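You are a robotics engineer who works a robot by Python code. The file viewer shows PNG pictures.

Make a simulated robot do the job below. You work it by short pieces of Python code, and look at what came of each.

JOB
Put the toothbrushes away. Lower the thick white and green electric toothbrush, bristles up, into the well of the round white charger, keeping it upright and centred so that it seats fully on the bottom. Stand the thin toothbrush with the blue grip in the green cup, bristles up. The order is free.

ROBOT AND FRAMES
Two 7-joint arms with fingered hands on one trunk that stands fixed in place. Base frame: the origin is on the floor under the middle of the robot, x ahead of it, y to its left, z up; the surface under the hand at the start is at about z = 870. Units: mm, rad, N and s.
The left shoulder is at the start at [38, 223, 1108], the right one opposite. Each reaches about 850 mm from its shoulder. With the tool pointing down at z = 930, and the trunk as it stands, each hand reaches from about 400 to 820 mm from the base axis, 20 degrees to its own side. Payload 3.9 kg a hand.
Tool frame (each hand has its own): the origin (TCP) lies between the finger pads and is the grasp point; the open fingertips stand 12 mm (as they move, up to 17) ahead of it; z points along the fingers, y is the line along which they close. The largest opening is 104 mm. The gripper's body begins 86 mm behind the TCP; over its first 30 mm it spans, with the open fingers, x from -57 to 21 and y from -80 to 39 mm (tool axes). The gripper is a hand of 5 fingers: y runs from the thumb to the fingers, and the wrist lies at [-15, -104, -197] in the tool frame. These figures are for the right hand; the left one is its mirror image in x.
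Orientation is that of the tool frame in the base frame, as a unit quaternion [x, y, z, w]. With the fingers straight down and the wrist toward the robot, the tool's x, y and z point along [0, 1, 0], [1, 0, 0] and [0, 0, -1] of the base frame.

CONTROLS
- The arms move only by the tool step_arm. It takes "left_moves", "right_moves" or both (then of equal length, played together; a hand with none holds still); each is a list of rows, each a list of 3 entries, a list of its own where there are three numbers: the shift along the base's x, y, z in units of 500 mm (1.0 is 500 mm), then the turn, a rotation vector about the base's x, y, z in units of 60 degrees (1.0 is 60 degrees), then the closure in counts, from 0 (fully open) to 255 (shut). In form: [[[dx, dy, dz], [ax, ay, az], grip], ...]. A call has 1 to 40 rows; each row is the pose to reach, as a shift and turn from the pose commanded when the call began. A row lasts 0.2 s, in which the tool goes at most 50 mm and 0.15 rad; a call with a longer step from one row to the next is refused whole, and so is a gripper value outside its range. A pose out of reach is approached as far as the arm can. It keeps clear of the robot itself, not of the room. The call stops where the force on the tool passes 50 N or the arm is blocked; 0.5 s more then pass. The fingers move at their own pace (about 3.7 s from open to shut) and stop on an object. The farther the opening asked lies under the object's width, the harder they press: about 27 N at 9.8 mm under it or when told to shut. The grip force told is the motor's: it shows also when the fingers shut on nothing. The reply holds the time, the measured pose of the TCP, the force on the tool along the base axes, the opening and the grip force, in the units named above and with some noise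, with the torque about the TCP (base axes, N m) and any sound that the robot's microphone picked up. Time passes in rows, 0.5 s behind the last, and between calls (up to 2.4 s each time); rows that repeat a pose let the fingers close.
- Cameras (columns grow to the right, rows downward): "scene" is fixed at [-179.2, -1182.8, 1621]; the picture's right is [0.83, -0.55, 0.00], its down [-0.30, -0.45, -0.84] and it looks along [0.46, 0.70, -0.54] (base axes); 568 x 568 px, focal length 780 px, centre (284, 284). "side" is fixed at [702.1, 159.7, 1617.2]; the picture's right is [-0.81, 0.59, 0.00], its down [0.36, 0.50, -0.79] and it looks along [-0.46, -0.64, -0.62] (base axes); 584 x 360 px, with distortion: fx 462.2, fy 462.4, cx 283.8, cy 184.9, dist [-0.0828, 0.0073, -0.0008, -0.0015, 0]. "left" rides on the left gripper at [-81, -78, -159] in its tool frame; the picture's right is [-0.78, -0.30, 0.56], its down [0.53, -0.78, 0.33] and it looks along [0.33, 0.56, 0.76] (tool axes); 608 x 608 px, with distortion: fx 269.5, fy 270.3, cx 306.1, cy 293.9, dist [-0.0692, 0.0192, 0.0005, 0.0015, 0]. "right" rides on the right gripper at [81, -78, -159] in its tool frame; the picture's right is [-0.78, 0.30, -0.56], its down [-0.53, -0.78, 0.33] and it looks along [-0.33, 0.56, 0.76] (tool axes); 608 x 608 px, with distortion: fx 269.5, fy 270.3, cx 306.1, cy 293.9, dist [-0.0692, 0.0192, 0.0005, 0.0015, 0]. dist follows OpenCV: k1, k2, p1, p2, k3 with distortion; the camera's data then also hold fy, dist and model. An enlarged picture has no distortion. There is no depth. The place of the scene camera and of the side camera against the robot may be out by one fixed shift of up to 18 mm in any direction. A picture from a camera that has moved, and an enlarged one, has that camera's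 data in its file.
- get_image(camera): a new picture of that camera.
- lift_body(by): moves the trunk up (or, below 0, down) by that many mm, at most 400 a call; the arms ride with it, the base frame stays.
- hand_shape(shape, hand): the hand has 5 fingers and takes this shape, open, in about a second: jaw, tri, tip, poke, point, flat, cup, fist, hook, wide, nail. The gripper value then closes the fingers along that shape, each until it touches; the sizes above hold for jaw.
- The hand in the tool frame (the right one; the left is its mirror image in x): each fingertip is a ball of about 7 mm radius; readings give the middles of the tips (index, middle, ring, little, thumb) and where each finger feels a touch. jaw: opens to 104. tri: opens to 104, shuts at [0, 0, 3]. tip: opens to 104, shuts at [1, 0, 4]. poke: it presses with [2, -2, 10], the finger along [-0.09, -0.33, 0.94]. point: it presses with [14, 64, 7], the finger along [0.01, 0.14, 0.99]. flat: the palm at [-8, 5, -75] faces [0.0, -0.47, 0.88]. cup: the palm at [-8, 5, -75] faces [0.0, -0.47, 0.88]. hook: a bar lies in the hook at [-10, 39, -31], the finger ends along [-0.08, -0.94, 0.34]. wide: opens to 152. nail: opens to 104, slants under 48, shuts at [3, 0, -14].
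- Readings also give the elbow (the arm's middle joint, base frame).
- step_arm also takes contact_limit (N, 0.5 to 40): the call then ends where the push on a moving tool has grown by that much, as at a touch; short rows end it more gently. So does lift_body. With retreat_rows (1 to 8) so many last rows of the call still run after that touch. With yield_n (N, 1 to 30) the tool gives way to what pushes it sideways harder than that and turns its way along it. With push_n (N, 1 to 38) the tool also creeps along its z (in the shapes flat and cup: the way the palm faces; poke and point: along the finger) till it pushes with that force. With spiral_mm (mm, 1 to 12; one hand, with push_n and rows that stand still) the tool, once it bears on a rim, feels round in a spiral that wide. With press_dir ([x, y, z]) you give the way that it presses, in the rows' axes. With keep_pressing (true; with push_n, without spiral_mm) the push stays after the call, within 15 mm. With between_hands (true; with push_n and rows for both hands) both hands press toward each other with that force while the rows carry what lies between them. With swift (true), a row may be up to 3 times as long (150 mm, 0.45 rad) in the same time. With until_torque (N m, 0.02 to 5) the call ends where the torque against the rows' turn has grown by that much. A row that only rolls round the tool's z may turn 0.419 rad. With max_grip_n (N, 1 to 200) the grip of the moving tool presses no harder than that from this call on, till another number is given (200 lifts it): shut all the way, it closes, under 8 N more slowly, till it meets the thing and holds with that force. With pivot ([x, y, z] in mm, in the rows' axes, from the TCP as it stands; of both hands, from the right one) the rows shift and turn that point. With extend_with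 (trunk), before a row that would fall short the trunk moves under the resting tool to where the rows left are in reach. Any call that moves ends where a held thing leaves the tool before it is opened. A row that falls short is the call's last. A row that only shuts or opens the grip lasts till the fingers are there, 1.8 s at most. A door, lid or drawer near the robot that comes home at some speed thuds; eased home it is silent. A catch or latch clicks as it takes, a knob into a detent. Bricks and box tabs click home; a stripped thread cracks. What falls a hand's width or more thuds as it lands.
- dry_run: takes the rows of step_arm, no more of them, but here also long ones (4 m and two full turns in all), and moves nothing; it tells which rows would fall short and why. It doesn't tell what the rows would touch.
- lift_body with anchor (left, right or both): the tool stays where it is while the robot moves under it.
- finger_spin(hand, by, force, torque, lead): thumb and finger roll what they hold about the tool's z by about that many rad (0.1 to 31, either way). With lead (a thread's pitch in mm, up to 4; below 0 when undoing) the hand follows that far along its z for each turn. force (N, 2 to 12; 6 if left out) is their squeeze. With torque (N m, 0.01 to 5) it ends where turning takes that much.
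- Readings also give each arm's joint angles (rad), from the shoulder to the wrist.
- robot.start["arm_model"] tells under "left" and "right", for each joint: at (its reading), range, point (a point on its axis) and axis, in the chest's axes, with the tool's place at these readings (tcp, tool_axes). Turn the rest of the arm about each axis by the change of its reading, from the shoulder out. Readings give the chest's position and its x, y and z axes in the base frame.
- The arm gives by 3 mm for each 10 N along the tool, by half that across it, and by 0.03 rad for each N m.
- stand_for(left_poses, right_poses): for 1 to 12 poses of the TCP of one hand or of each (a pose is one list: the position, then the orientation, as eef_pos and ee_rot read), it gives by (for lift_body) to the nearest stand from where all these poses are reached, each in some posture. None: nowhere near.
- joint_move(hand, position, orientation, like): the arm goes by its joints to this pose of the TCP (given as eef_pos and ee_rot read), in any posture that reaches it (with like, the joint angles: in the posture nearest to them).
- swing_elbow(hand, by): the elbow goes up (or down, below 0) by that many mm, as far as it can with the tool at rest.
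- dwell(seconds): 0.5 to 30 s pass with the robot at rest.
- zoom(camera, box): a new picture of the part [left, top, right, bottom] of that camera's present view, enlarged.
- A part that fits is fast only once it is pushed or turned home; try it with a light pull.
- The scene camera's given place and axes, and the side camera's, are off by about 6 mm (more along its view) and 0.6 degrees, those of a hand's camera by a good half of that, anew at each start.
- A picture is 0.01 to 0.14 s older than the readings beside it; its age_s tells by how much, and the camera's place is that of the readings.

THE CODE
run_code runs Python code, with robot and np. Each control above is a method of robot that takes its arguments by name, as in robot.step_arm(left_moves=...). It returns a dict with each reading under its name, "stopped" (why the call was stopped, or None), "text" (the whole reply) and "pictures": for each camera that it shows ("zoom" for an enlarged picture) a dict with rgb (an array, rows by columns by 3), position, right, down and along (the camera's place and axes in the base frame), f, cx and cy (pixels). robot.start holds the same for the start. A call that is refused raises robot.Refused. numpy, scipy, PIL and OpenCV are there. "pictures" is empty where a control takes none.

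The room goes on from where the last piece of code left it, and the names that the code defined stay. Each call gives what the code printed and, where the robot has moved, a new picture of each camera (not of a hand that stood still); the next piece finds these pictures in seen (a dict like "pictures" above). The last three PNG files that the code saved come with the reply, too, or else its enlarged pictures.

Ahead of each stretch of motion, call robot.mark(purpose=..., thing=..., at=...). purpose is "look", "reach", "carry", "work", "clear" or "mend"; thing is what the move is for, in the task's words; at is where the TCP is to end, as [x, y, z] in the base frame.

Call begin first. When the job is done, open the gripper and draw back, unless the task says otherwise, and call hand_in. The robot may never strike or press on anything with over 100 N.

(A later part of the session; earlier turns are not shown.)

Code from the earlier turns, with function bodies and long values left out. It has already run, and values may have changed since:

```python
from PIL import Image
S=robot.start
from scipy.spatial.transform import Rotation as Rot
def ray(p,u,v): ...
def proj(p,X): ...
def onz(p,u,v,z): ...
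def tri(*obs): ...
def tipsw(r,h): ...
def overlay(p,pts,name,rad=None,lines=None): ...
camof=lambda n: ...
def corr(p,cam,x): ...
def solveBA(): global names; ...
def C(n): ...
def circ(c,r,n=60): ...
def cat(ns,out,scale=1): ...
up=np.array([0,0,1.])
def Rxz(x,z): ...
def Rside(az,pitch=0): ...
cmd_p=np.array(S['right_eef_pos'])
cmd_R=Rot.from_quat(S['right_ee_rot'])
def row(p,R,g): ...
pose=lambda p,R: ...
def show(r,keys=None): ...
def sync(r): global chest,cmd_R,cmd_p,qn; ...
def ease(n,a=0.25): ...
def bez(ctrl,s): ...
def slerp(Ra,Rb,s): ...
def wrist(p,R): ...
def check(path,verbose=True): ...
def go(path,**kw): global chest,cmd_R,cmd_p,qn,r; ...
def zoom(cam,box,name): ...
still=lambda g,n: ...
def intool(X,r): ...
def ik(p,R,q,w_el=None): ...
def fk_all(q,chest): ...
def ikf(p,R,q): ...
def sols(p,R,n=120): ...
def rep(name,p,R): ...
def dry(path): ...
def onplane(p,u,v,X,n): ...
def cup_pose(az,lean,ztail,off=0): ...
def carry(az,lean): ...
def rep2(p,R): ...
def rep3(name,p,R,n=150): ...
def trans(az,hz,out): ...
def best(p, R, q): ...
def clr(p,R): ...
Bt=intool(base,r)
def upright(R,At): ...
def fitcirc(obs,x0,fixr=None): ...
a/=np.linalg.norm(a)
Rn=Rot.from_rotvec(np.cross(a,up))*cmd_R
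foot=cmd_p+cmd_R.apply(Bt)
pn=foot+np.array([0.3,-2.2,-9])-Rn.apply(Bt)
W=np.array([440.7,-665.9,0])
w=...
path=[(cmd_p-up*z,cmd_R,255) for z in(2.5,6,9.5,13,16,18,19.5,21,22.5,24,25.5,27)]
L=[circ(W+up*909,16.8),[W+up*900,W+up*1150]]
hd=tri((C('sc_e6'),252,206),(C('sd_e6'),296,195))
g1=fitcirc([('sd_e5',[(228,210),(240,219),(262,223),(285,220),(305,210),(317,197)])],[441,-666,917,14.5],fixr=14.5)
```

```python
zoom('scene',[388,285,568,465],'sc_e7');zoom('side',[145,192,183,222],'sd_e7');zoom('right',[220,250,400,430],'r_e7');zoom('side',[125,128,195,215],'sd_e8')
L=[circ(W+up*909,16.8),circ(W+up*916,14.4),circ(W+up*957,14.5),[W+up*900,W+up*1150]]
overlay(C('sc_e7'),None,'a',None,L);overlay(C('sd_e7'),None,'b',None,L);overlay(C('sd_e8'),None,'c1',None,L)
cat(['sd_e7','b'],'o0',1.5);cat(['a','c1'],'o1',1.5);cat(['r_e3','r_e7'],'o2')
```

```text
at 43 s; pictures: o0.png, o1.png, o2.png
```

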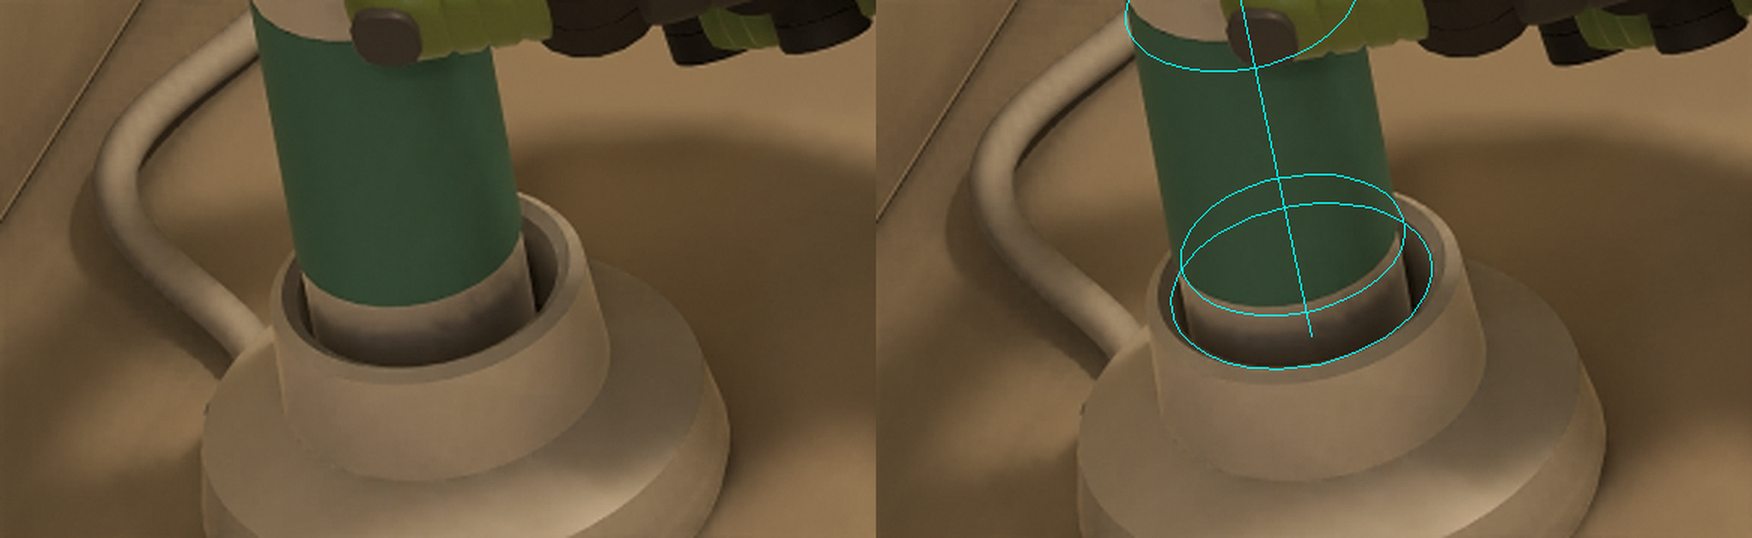

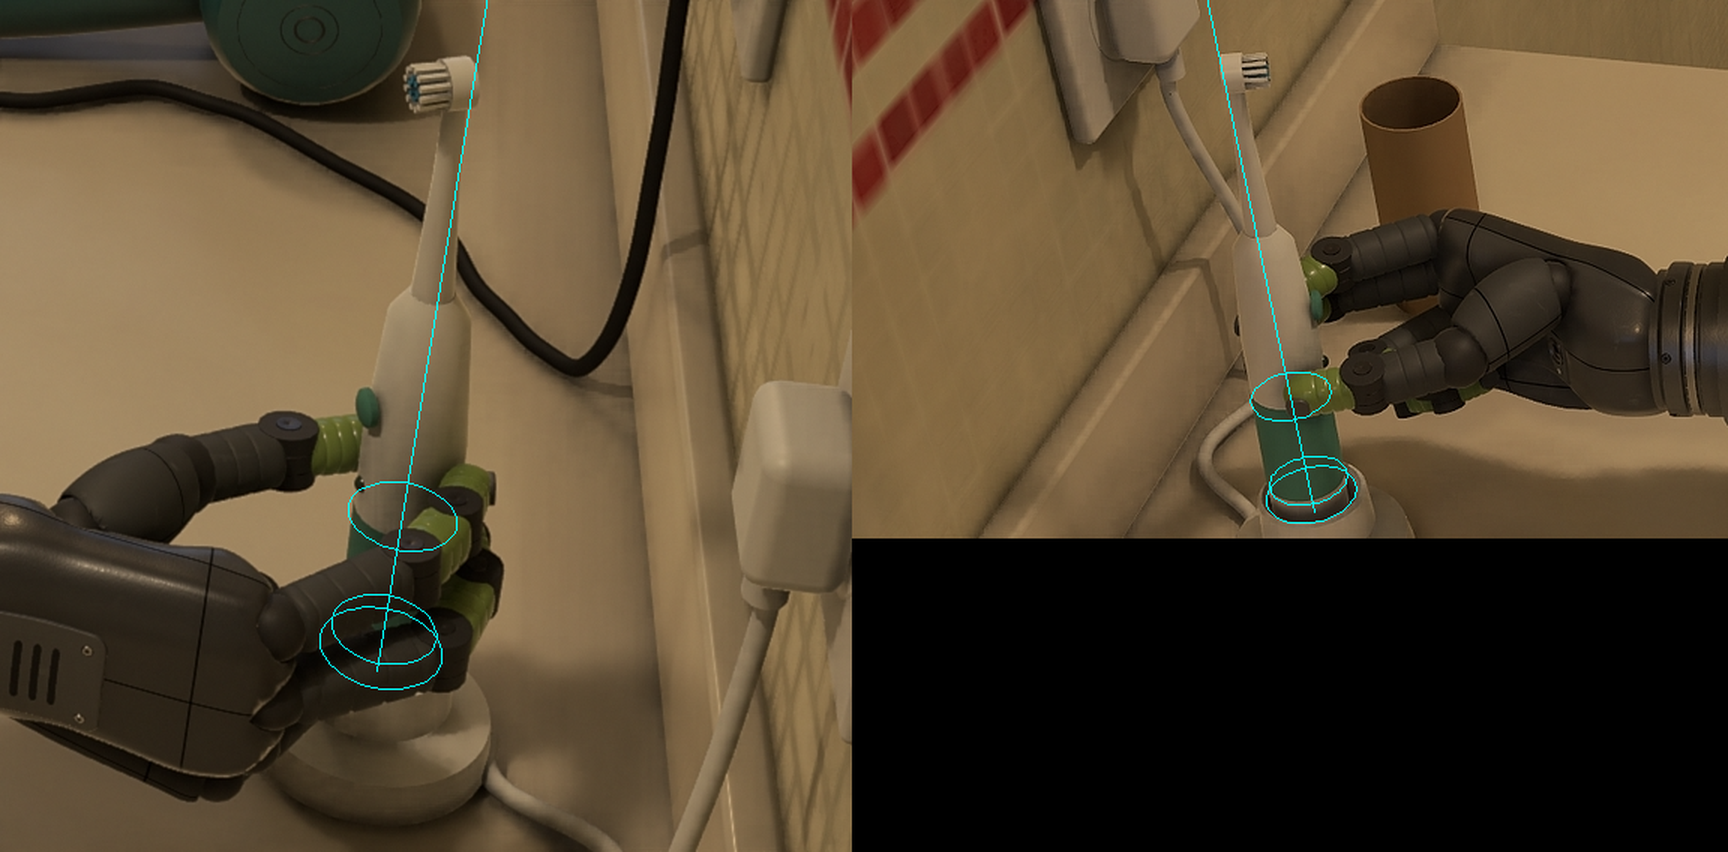

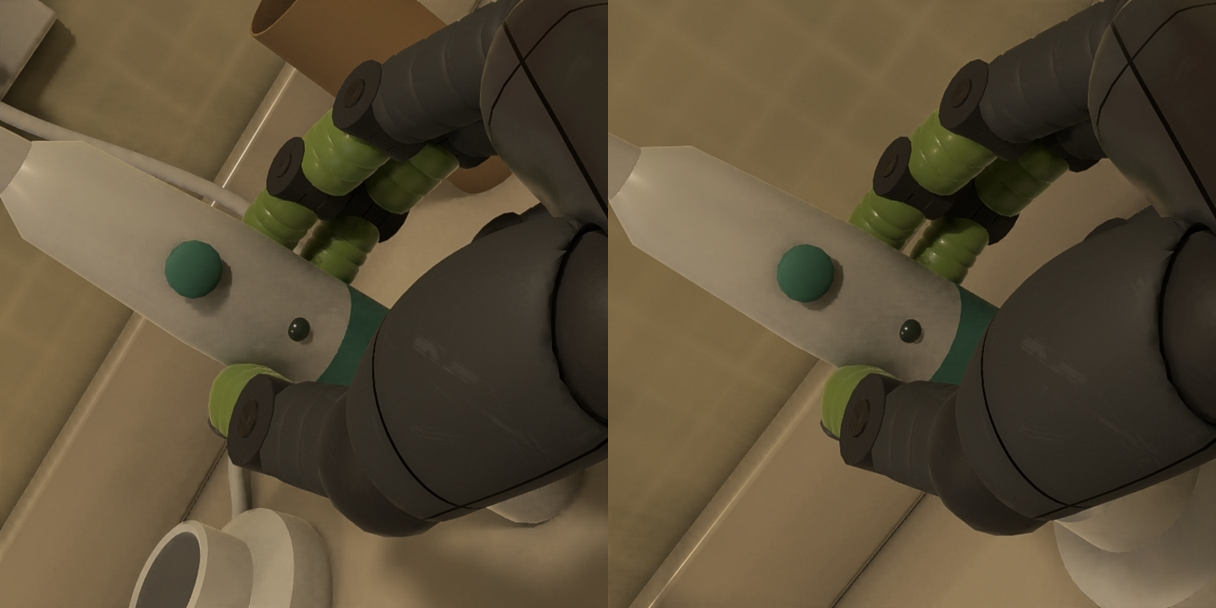

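```python
a=np.array([-2.3,4.6,212.]);a/=np.linalg.norm(a)
Rn=Rot.from_rotvec(np.cross(a,up))*cmd_R
pn=cmd_p+np.array([0.3,0.7,0])
path=[(cmd_p+(pn-cmd_p)*min(1,z/3)-up*z,slerp(cmd_R,Rn,z/3),255) for z in np.arange(1.5,15.1,1.5)]
if check(path,False): go(path,contact_limit=4)
def look_el():
    zoom('scene',[388,285,568,465],'sc_e7');zoom('side',[145,192,183,222],'sd_e7');zoom('side',[125,128,195,215],'sd_e8')
    zoom('scene',[445,270,535,360],'sc_e6');zoom('side',[120,110,180,165],'sd_e6')
    L=[circ(W+up*909,16.8),[W+up*900,W+up*1150]]
    overlay(C('sd_e7'),None,'b',None,L);overlay(C('sc_e6'),None,'c1',None,L);overlay(C('sd_e6'),None,'c2',None,L)
    cat(['sd_e7','b'],'o0');cat(['sc_e7','sd_e8'],'o1');cat(['c1','c2'],'o2')
look_el()
```

```text
every row is in reach
right fingertips at the last pose, as now bent (base frame): [[444.0, -686.0, 961.0], [444.0, -687.0, 943.0], [375.0, -665.0, 928.0], [370.0, -662.0, 916.0], [443.0, -649.0, 952.0]]
t: 43.9
right_eef_pos: [439.3, -670.2, 966.4]
right_ee_rot: [0.709, -0.013, 0.705, -0.012]
right_contact_force: [-0.1, -0.2, 0.1]
right_wrist_torque: [0.02, -0.01, 0.02]
right_grip_width: 19.8
right_grip_force: 12.1
right_shape: tri
right_fingertips: [[9.4, 15.8, 4.6], [-8.5, 16.7, 3.9], [-25.2, -3.4, -65.0], [-36.1, -5.3, -70.4], [-0.2, -20.0, 2.9]]
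right_touch: [[9.2, 11.5, 4.3], [-8.6, 12.4, 4.6], -, -, [0.2, -15.1, 3.2]]
right_joint angles: [1.714, 1.766, -2.197, 1.745, 2.454, 0.819, 0.785]
right_elbow: [-14.3, -544.8, 1118.1]
right joints allow a turn about the tool's z of: [0.349, -5.585]
trunk travel left (down, up): [-250.0, 142.0]
chest position: [-9.6, -2.0, 1133.8]
chest axes: [[0.9973, 0.0002, -0.0739], [0.0, 1.0, 0.0025], [0.0739, -0.0025, 0.9973]]
stopped in row 4 (right hand): the force on the tool changed by as much as was asked; the commanded pose now lies on the row's line, as far along as the tool got
stopped: stopped in row 4 (right hand): the force on the tool changed by as much as was asked; the commanded pose now lies on the row's line, as far along as the tool got
at 44 s; pictures: scene, side, o0.png, o1.png, o2.png
```

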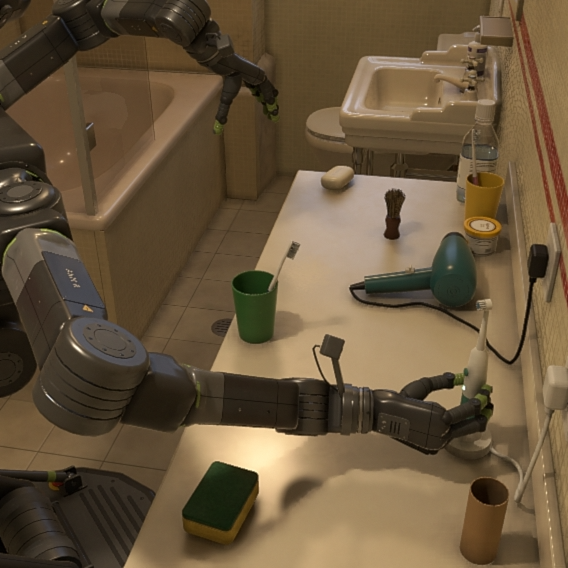

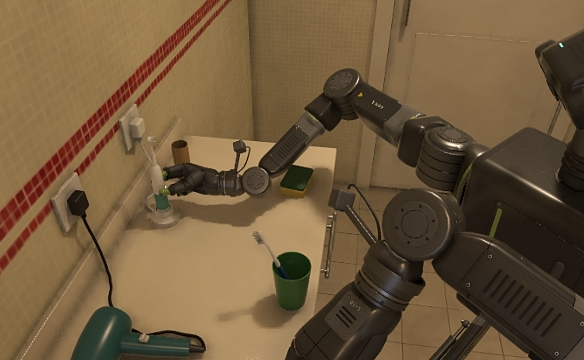

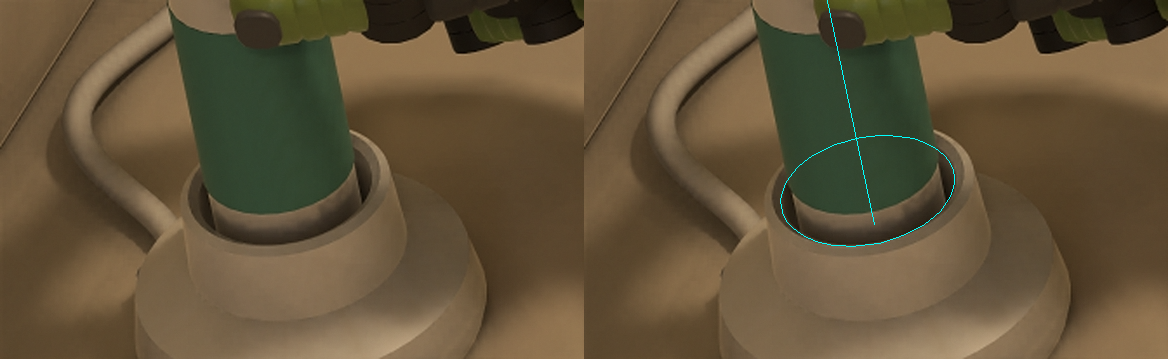

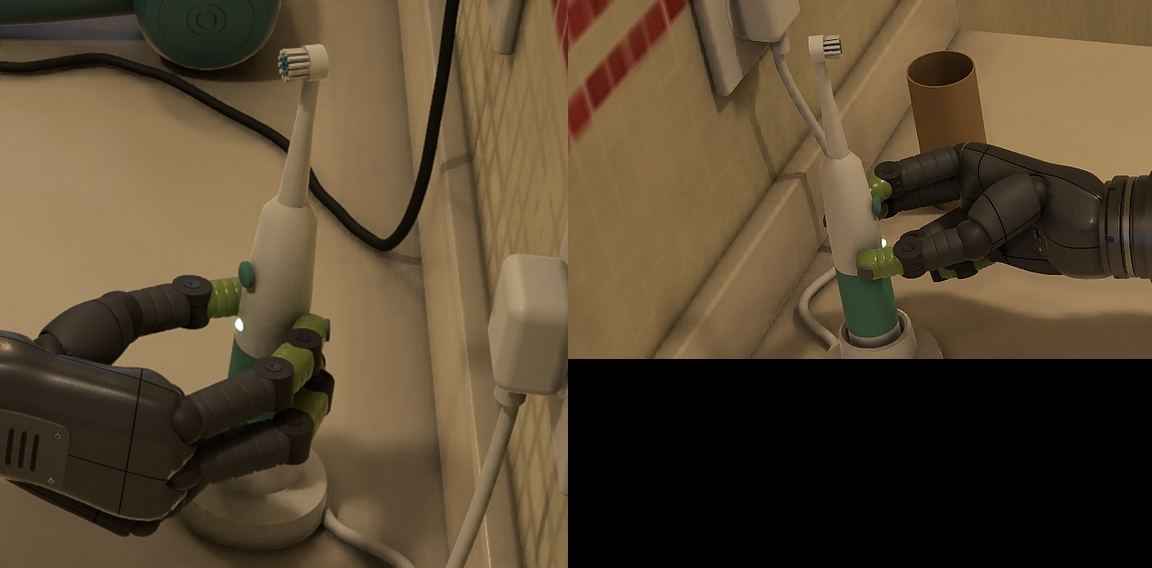

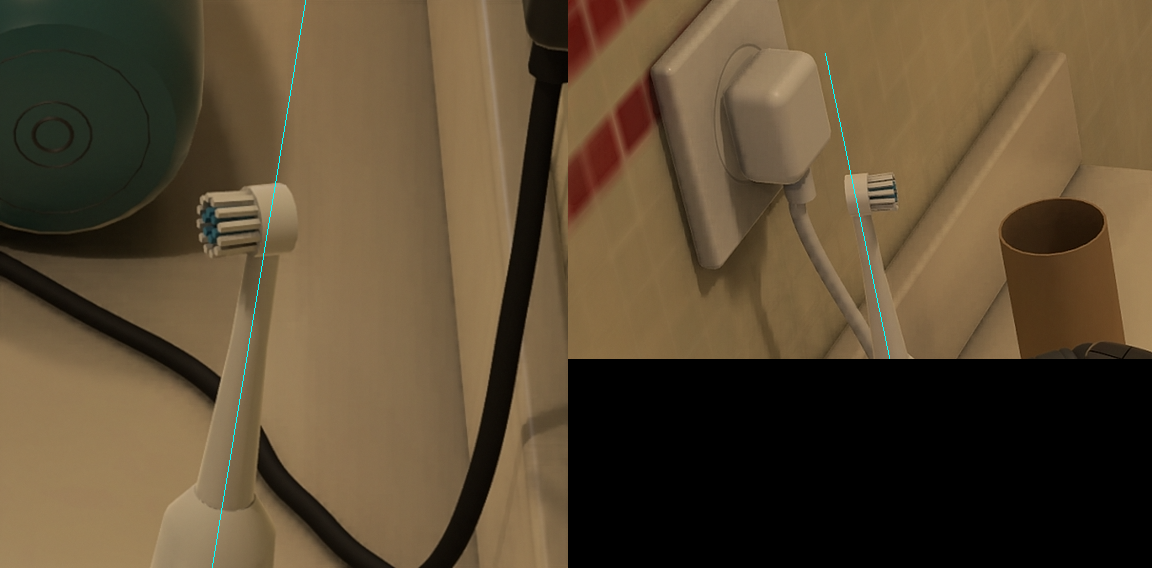

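```python
p1=cmd_p+np.array([-105,15,55])
robot.mark(purpose='clear',thing='thick white and green electric toothbrush',at=[float(x) for x in p1])
path=[(cmd_p,cmd_R,125)]+[(bez([cmd_p,cmd_p+np.array([-55,3,6]),p1],s),slerp(cmd_R,Rside(-8),s),110) for s in ease(8)]
if check(path): go(path)
look_el()
zoom('scene',[215,225,345,355],'sc_fin');zoom('side',[225,215,345,320],'sd_fin');cat(['sc_fin','sd_fin'],'o3')
```

```text
[ 439.3 -670.2  966.4] step 0.0 0.000 wrist [ 242.38 -565.48  956.2 ] d 440 125
[ 434.73 -669.93  966.97] step 4.6 0.006 wrist [ 238.41 -564.09  956.6 ] d 436 110
[ 421.11 -668.95  969.59] step 13.9 0.018 wrist [ 226.65 -559.78  958.66] d 427 110
[ 403.19 -667.2   975.18] step 18.8 0.024 wrist [ 211.31 -553.65  963.48] d 413 110
[ 385.55 -664.95  983.15] step 19.5 0.024 wrist [ 196.34 -547.08  970.66] d 398 110
[ 368.19 -662.2   993.51] step 20.4 0.024 wrist [ 181.75 -540.08  980.21] d 383 110
[ 351.11 -658.95 1006.26] step 21.6 0.024 wrist [ 167.53 -532.65  992.12] d 366 110
[ 338.48 -656.18 1017.39] step 17.1 0.018 wrist [ 157.12 -526.8  1002.61] d 354 110
[ 334.3 -655.2 1021.4] step 5.9 0.006 wrist [ 153.69 -524.8  1006.4 ] d 349 110
every row is in reach
right fingertips at the last pose, as now bent (base frame): [[337.0, -671.0, 1030.0], [336.0, -672.0, 1012.0], [271.0, -642.0, 996.0], [266.0, -639.0, 984.0], [341.0, -634.0, 1021.0]]
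t: 47.9
right_eef_pos: [335.7, -654.8, 1021.0]
right_ee_rot: [0.706, -0.05, 0.705, 0.048]
right_contact_force: [-0.2, 0.2, -1.1]
right_wrist_torque: [0.0, 0.02, 0.01]
right_grip_width: 57.6
right_grip_force: 0.1
right_shape: tri
right_fingertips: [[9.5, 36.6, 3.2], [-8.5, 35.8, 4.1], [-25.3, -6.9, -54.7], [-35.9, -7.7, -61.5], [0.3, -36.4, 3.5]]
right_joint angles: [1.613, 2.119, -1.997, 2.114, 2.571, 0.89, 0.513]
right_elbow: [-125.9, -512.2, 1129.2]
right joints allow a turn about the tool's z of: [0.349, -6.283]
trunk travel left (down, up): [-250.0, 142.0]
chest position: [-7.7, -2.2, 1133.0]
chest axes: [[0.9972, 0.0001, -0.0742], [0.0, 1.0, 0.0023], [0.0742, -0.0023, 0.9972]]
stopped: None
at 48 s; pictures: scene, right, side, sc_fin.png, sd_fin.png, o3.png
```

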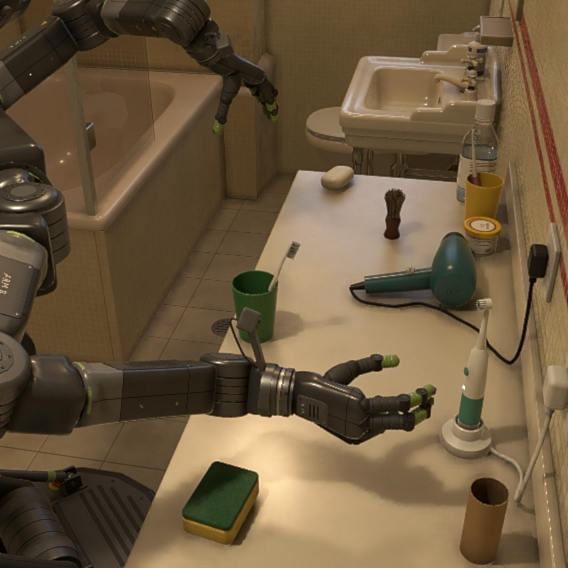

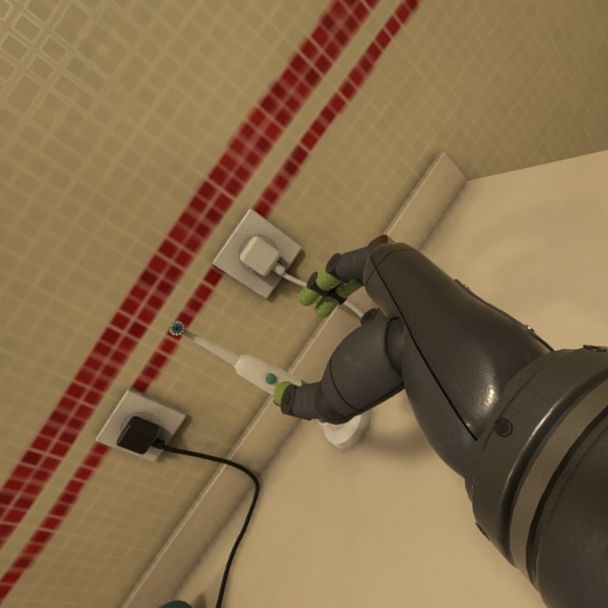

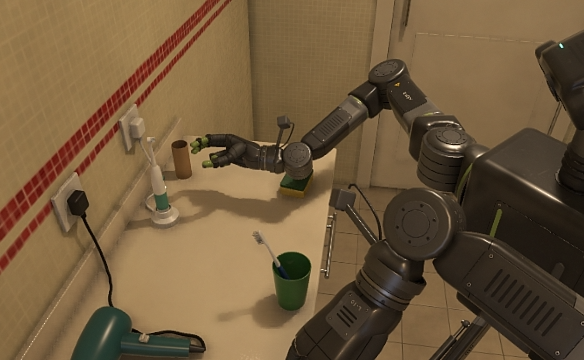

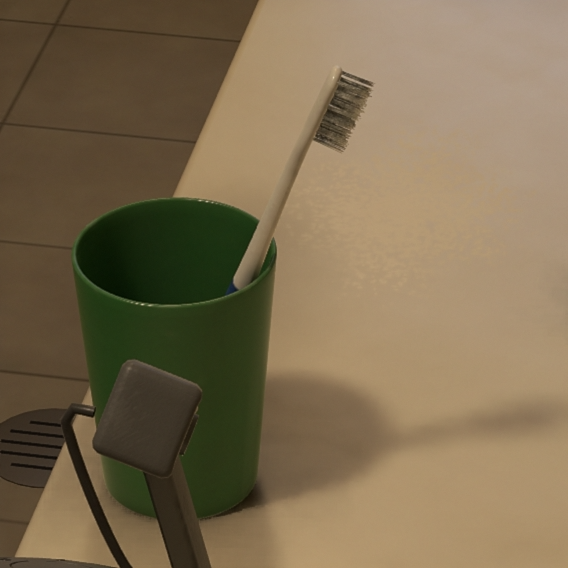

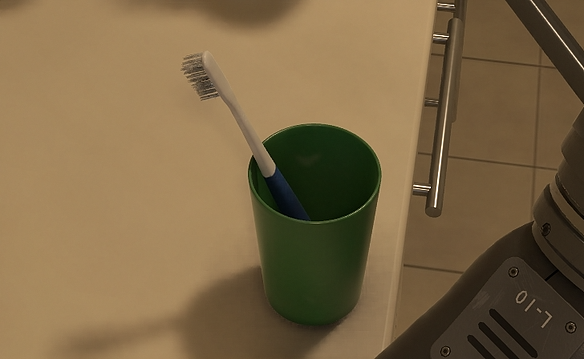

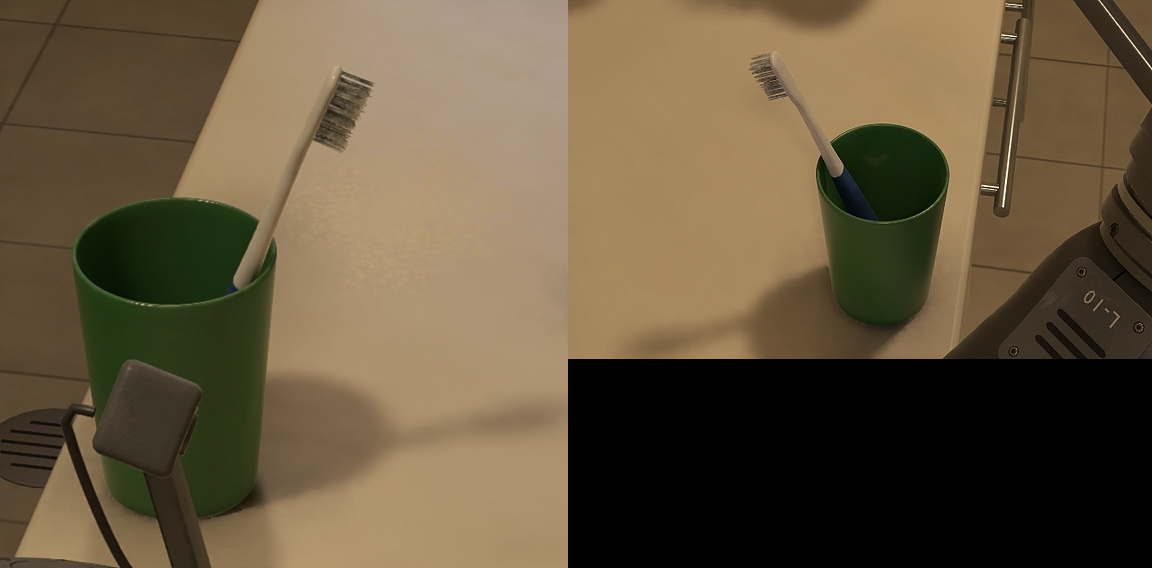

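```python
zoom('scene',[388,290,568,470],'sc_z');zoom('side',[120,128,210,232],'sd_z')
L=[[W+up*900,W+up*1120]]
overlay(C('sc_z'),None,'a',None,L);overlay(C('sd_z'),None,'b',None,L)
Image.fromarray(np.asarray(S['pictures']['scene']['rgb']).astype(np.uint8)).save('c1.png');Image.fromarray(np.asarray(seen['scene']['rgb']).astype(np.uint8)).save('c2.png')
cat(['sc_z','sd_z'],'o0');cat(['a','b'],'o1');cat(['c1','c2'],'o2')
```

```text
at 48 s; pictures: o0.png, o1.png, o2.png
```

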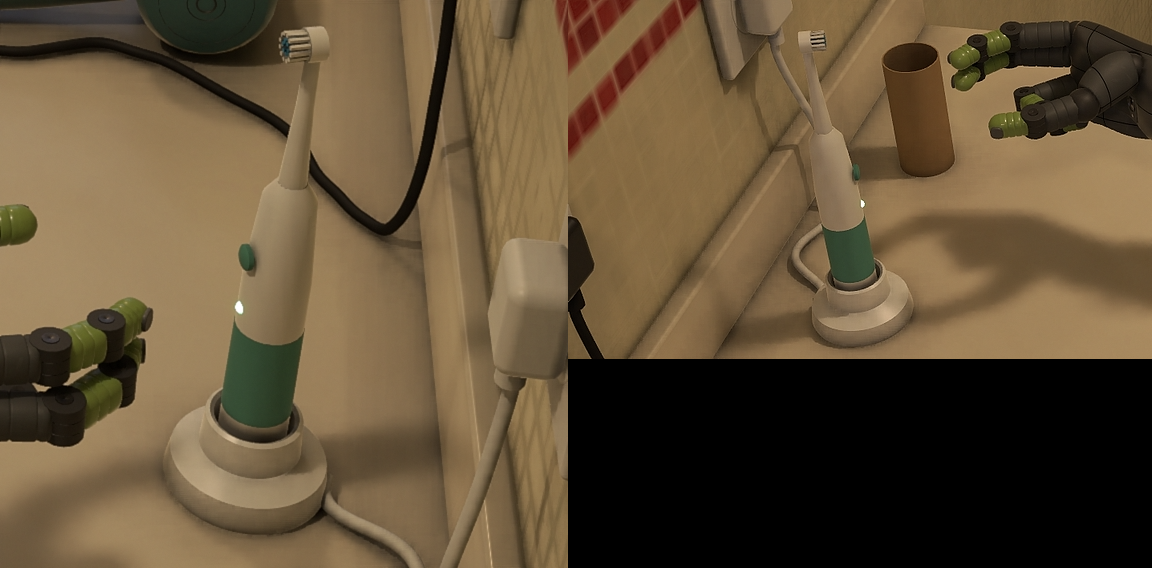

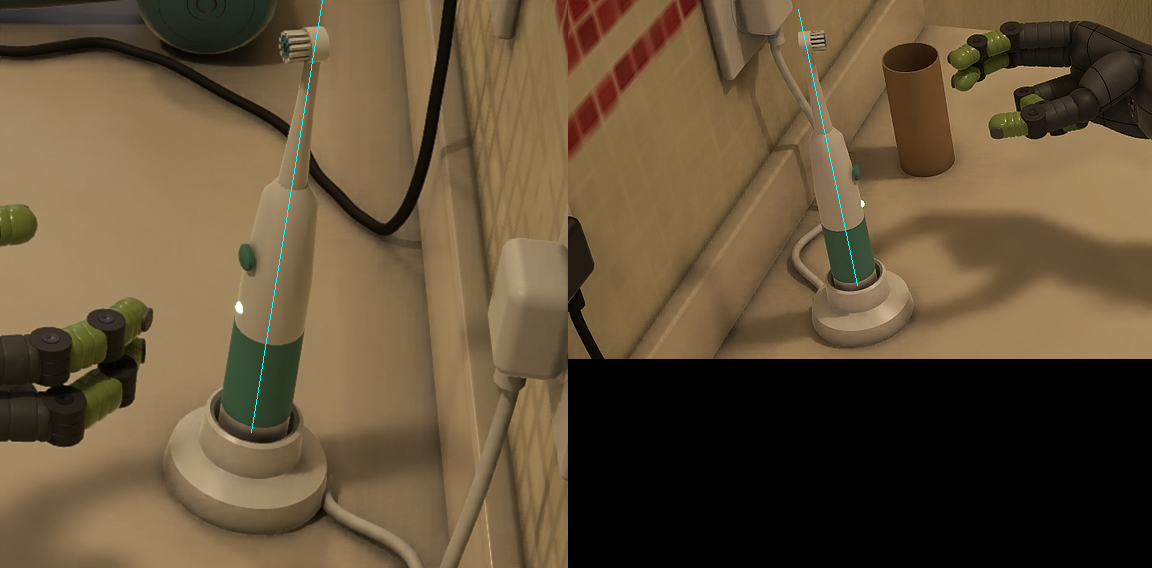

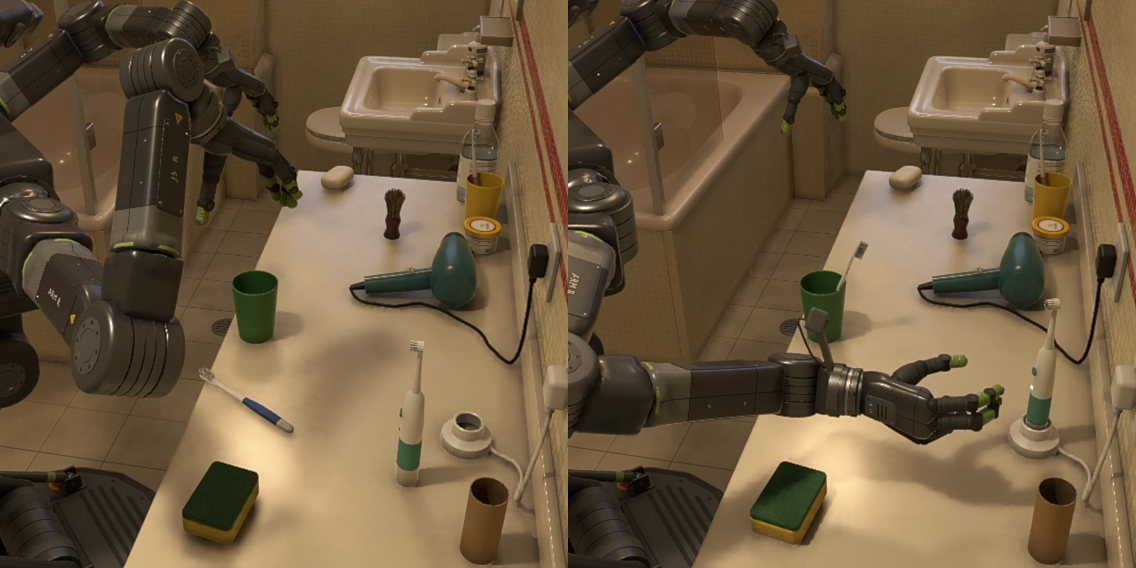

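Request:
hand_in()

```text
Handed in.
```

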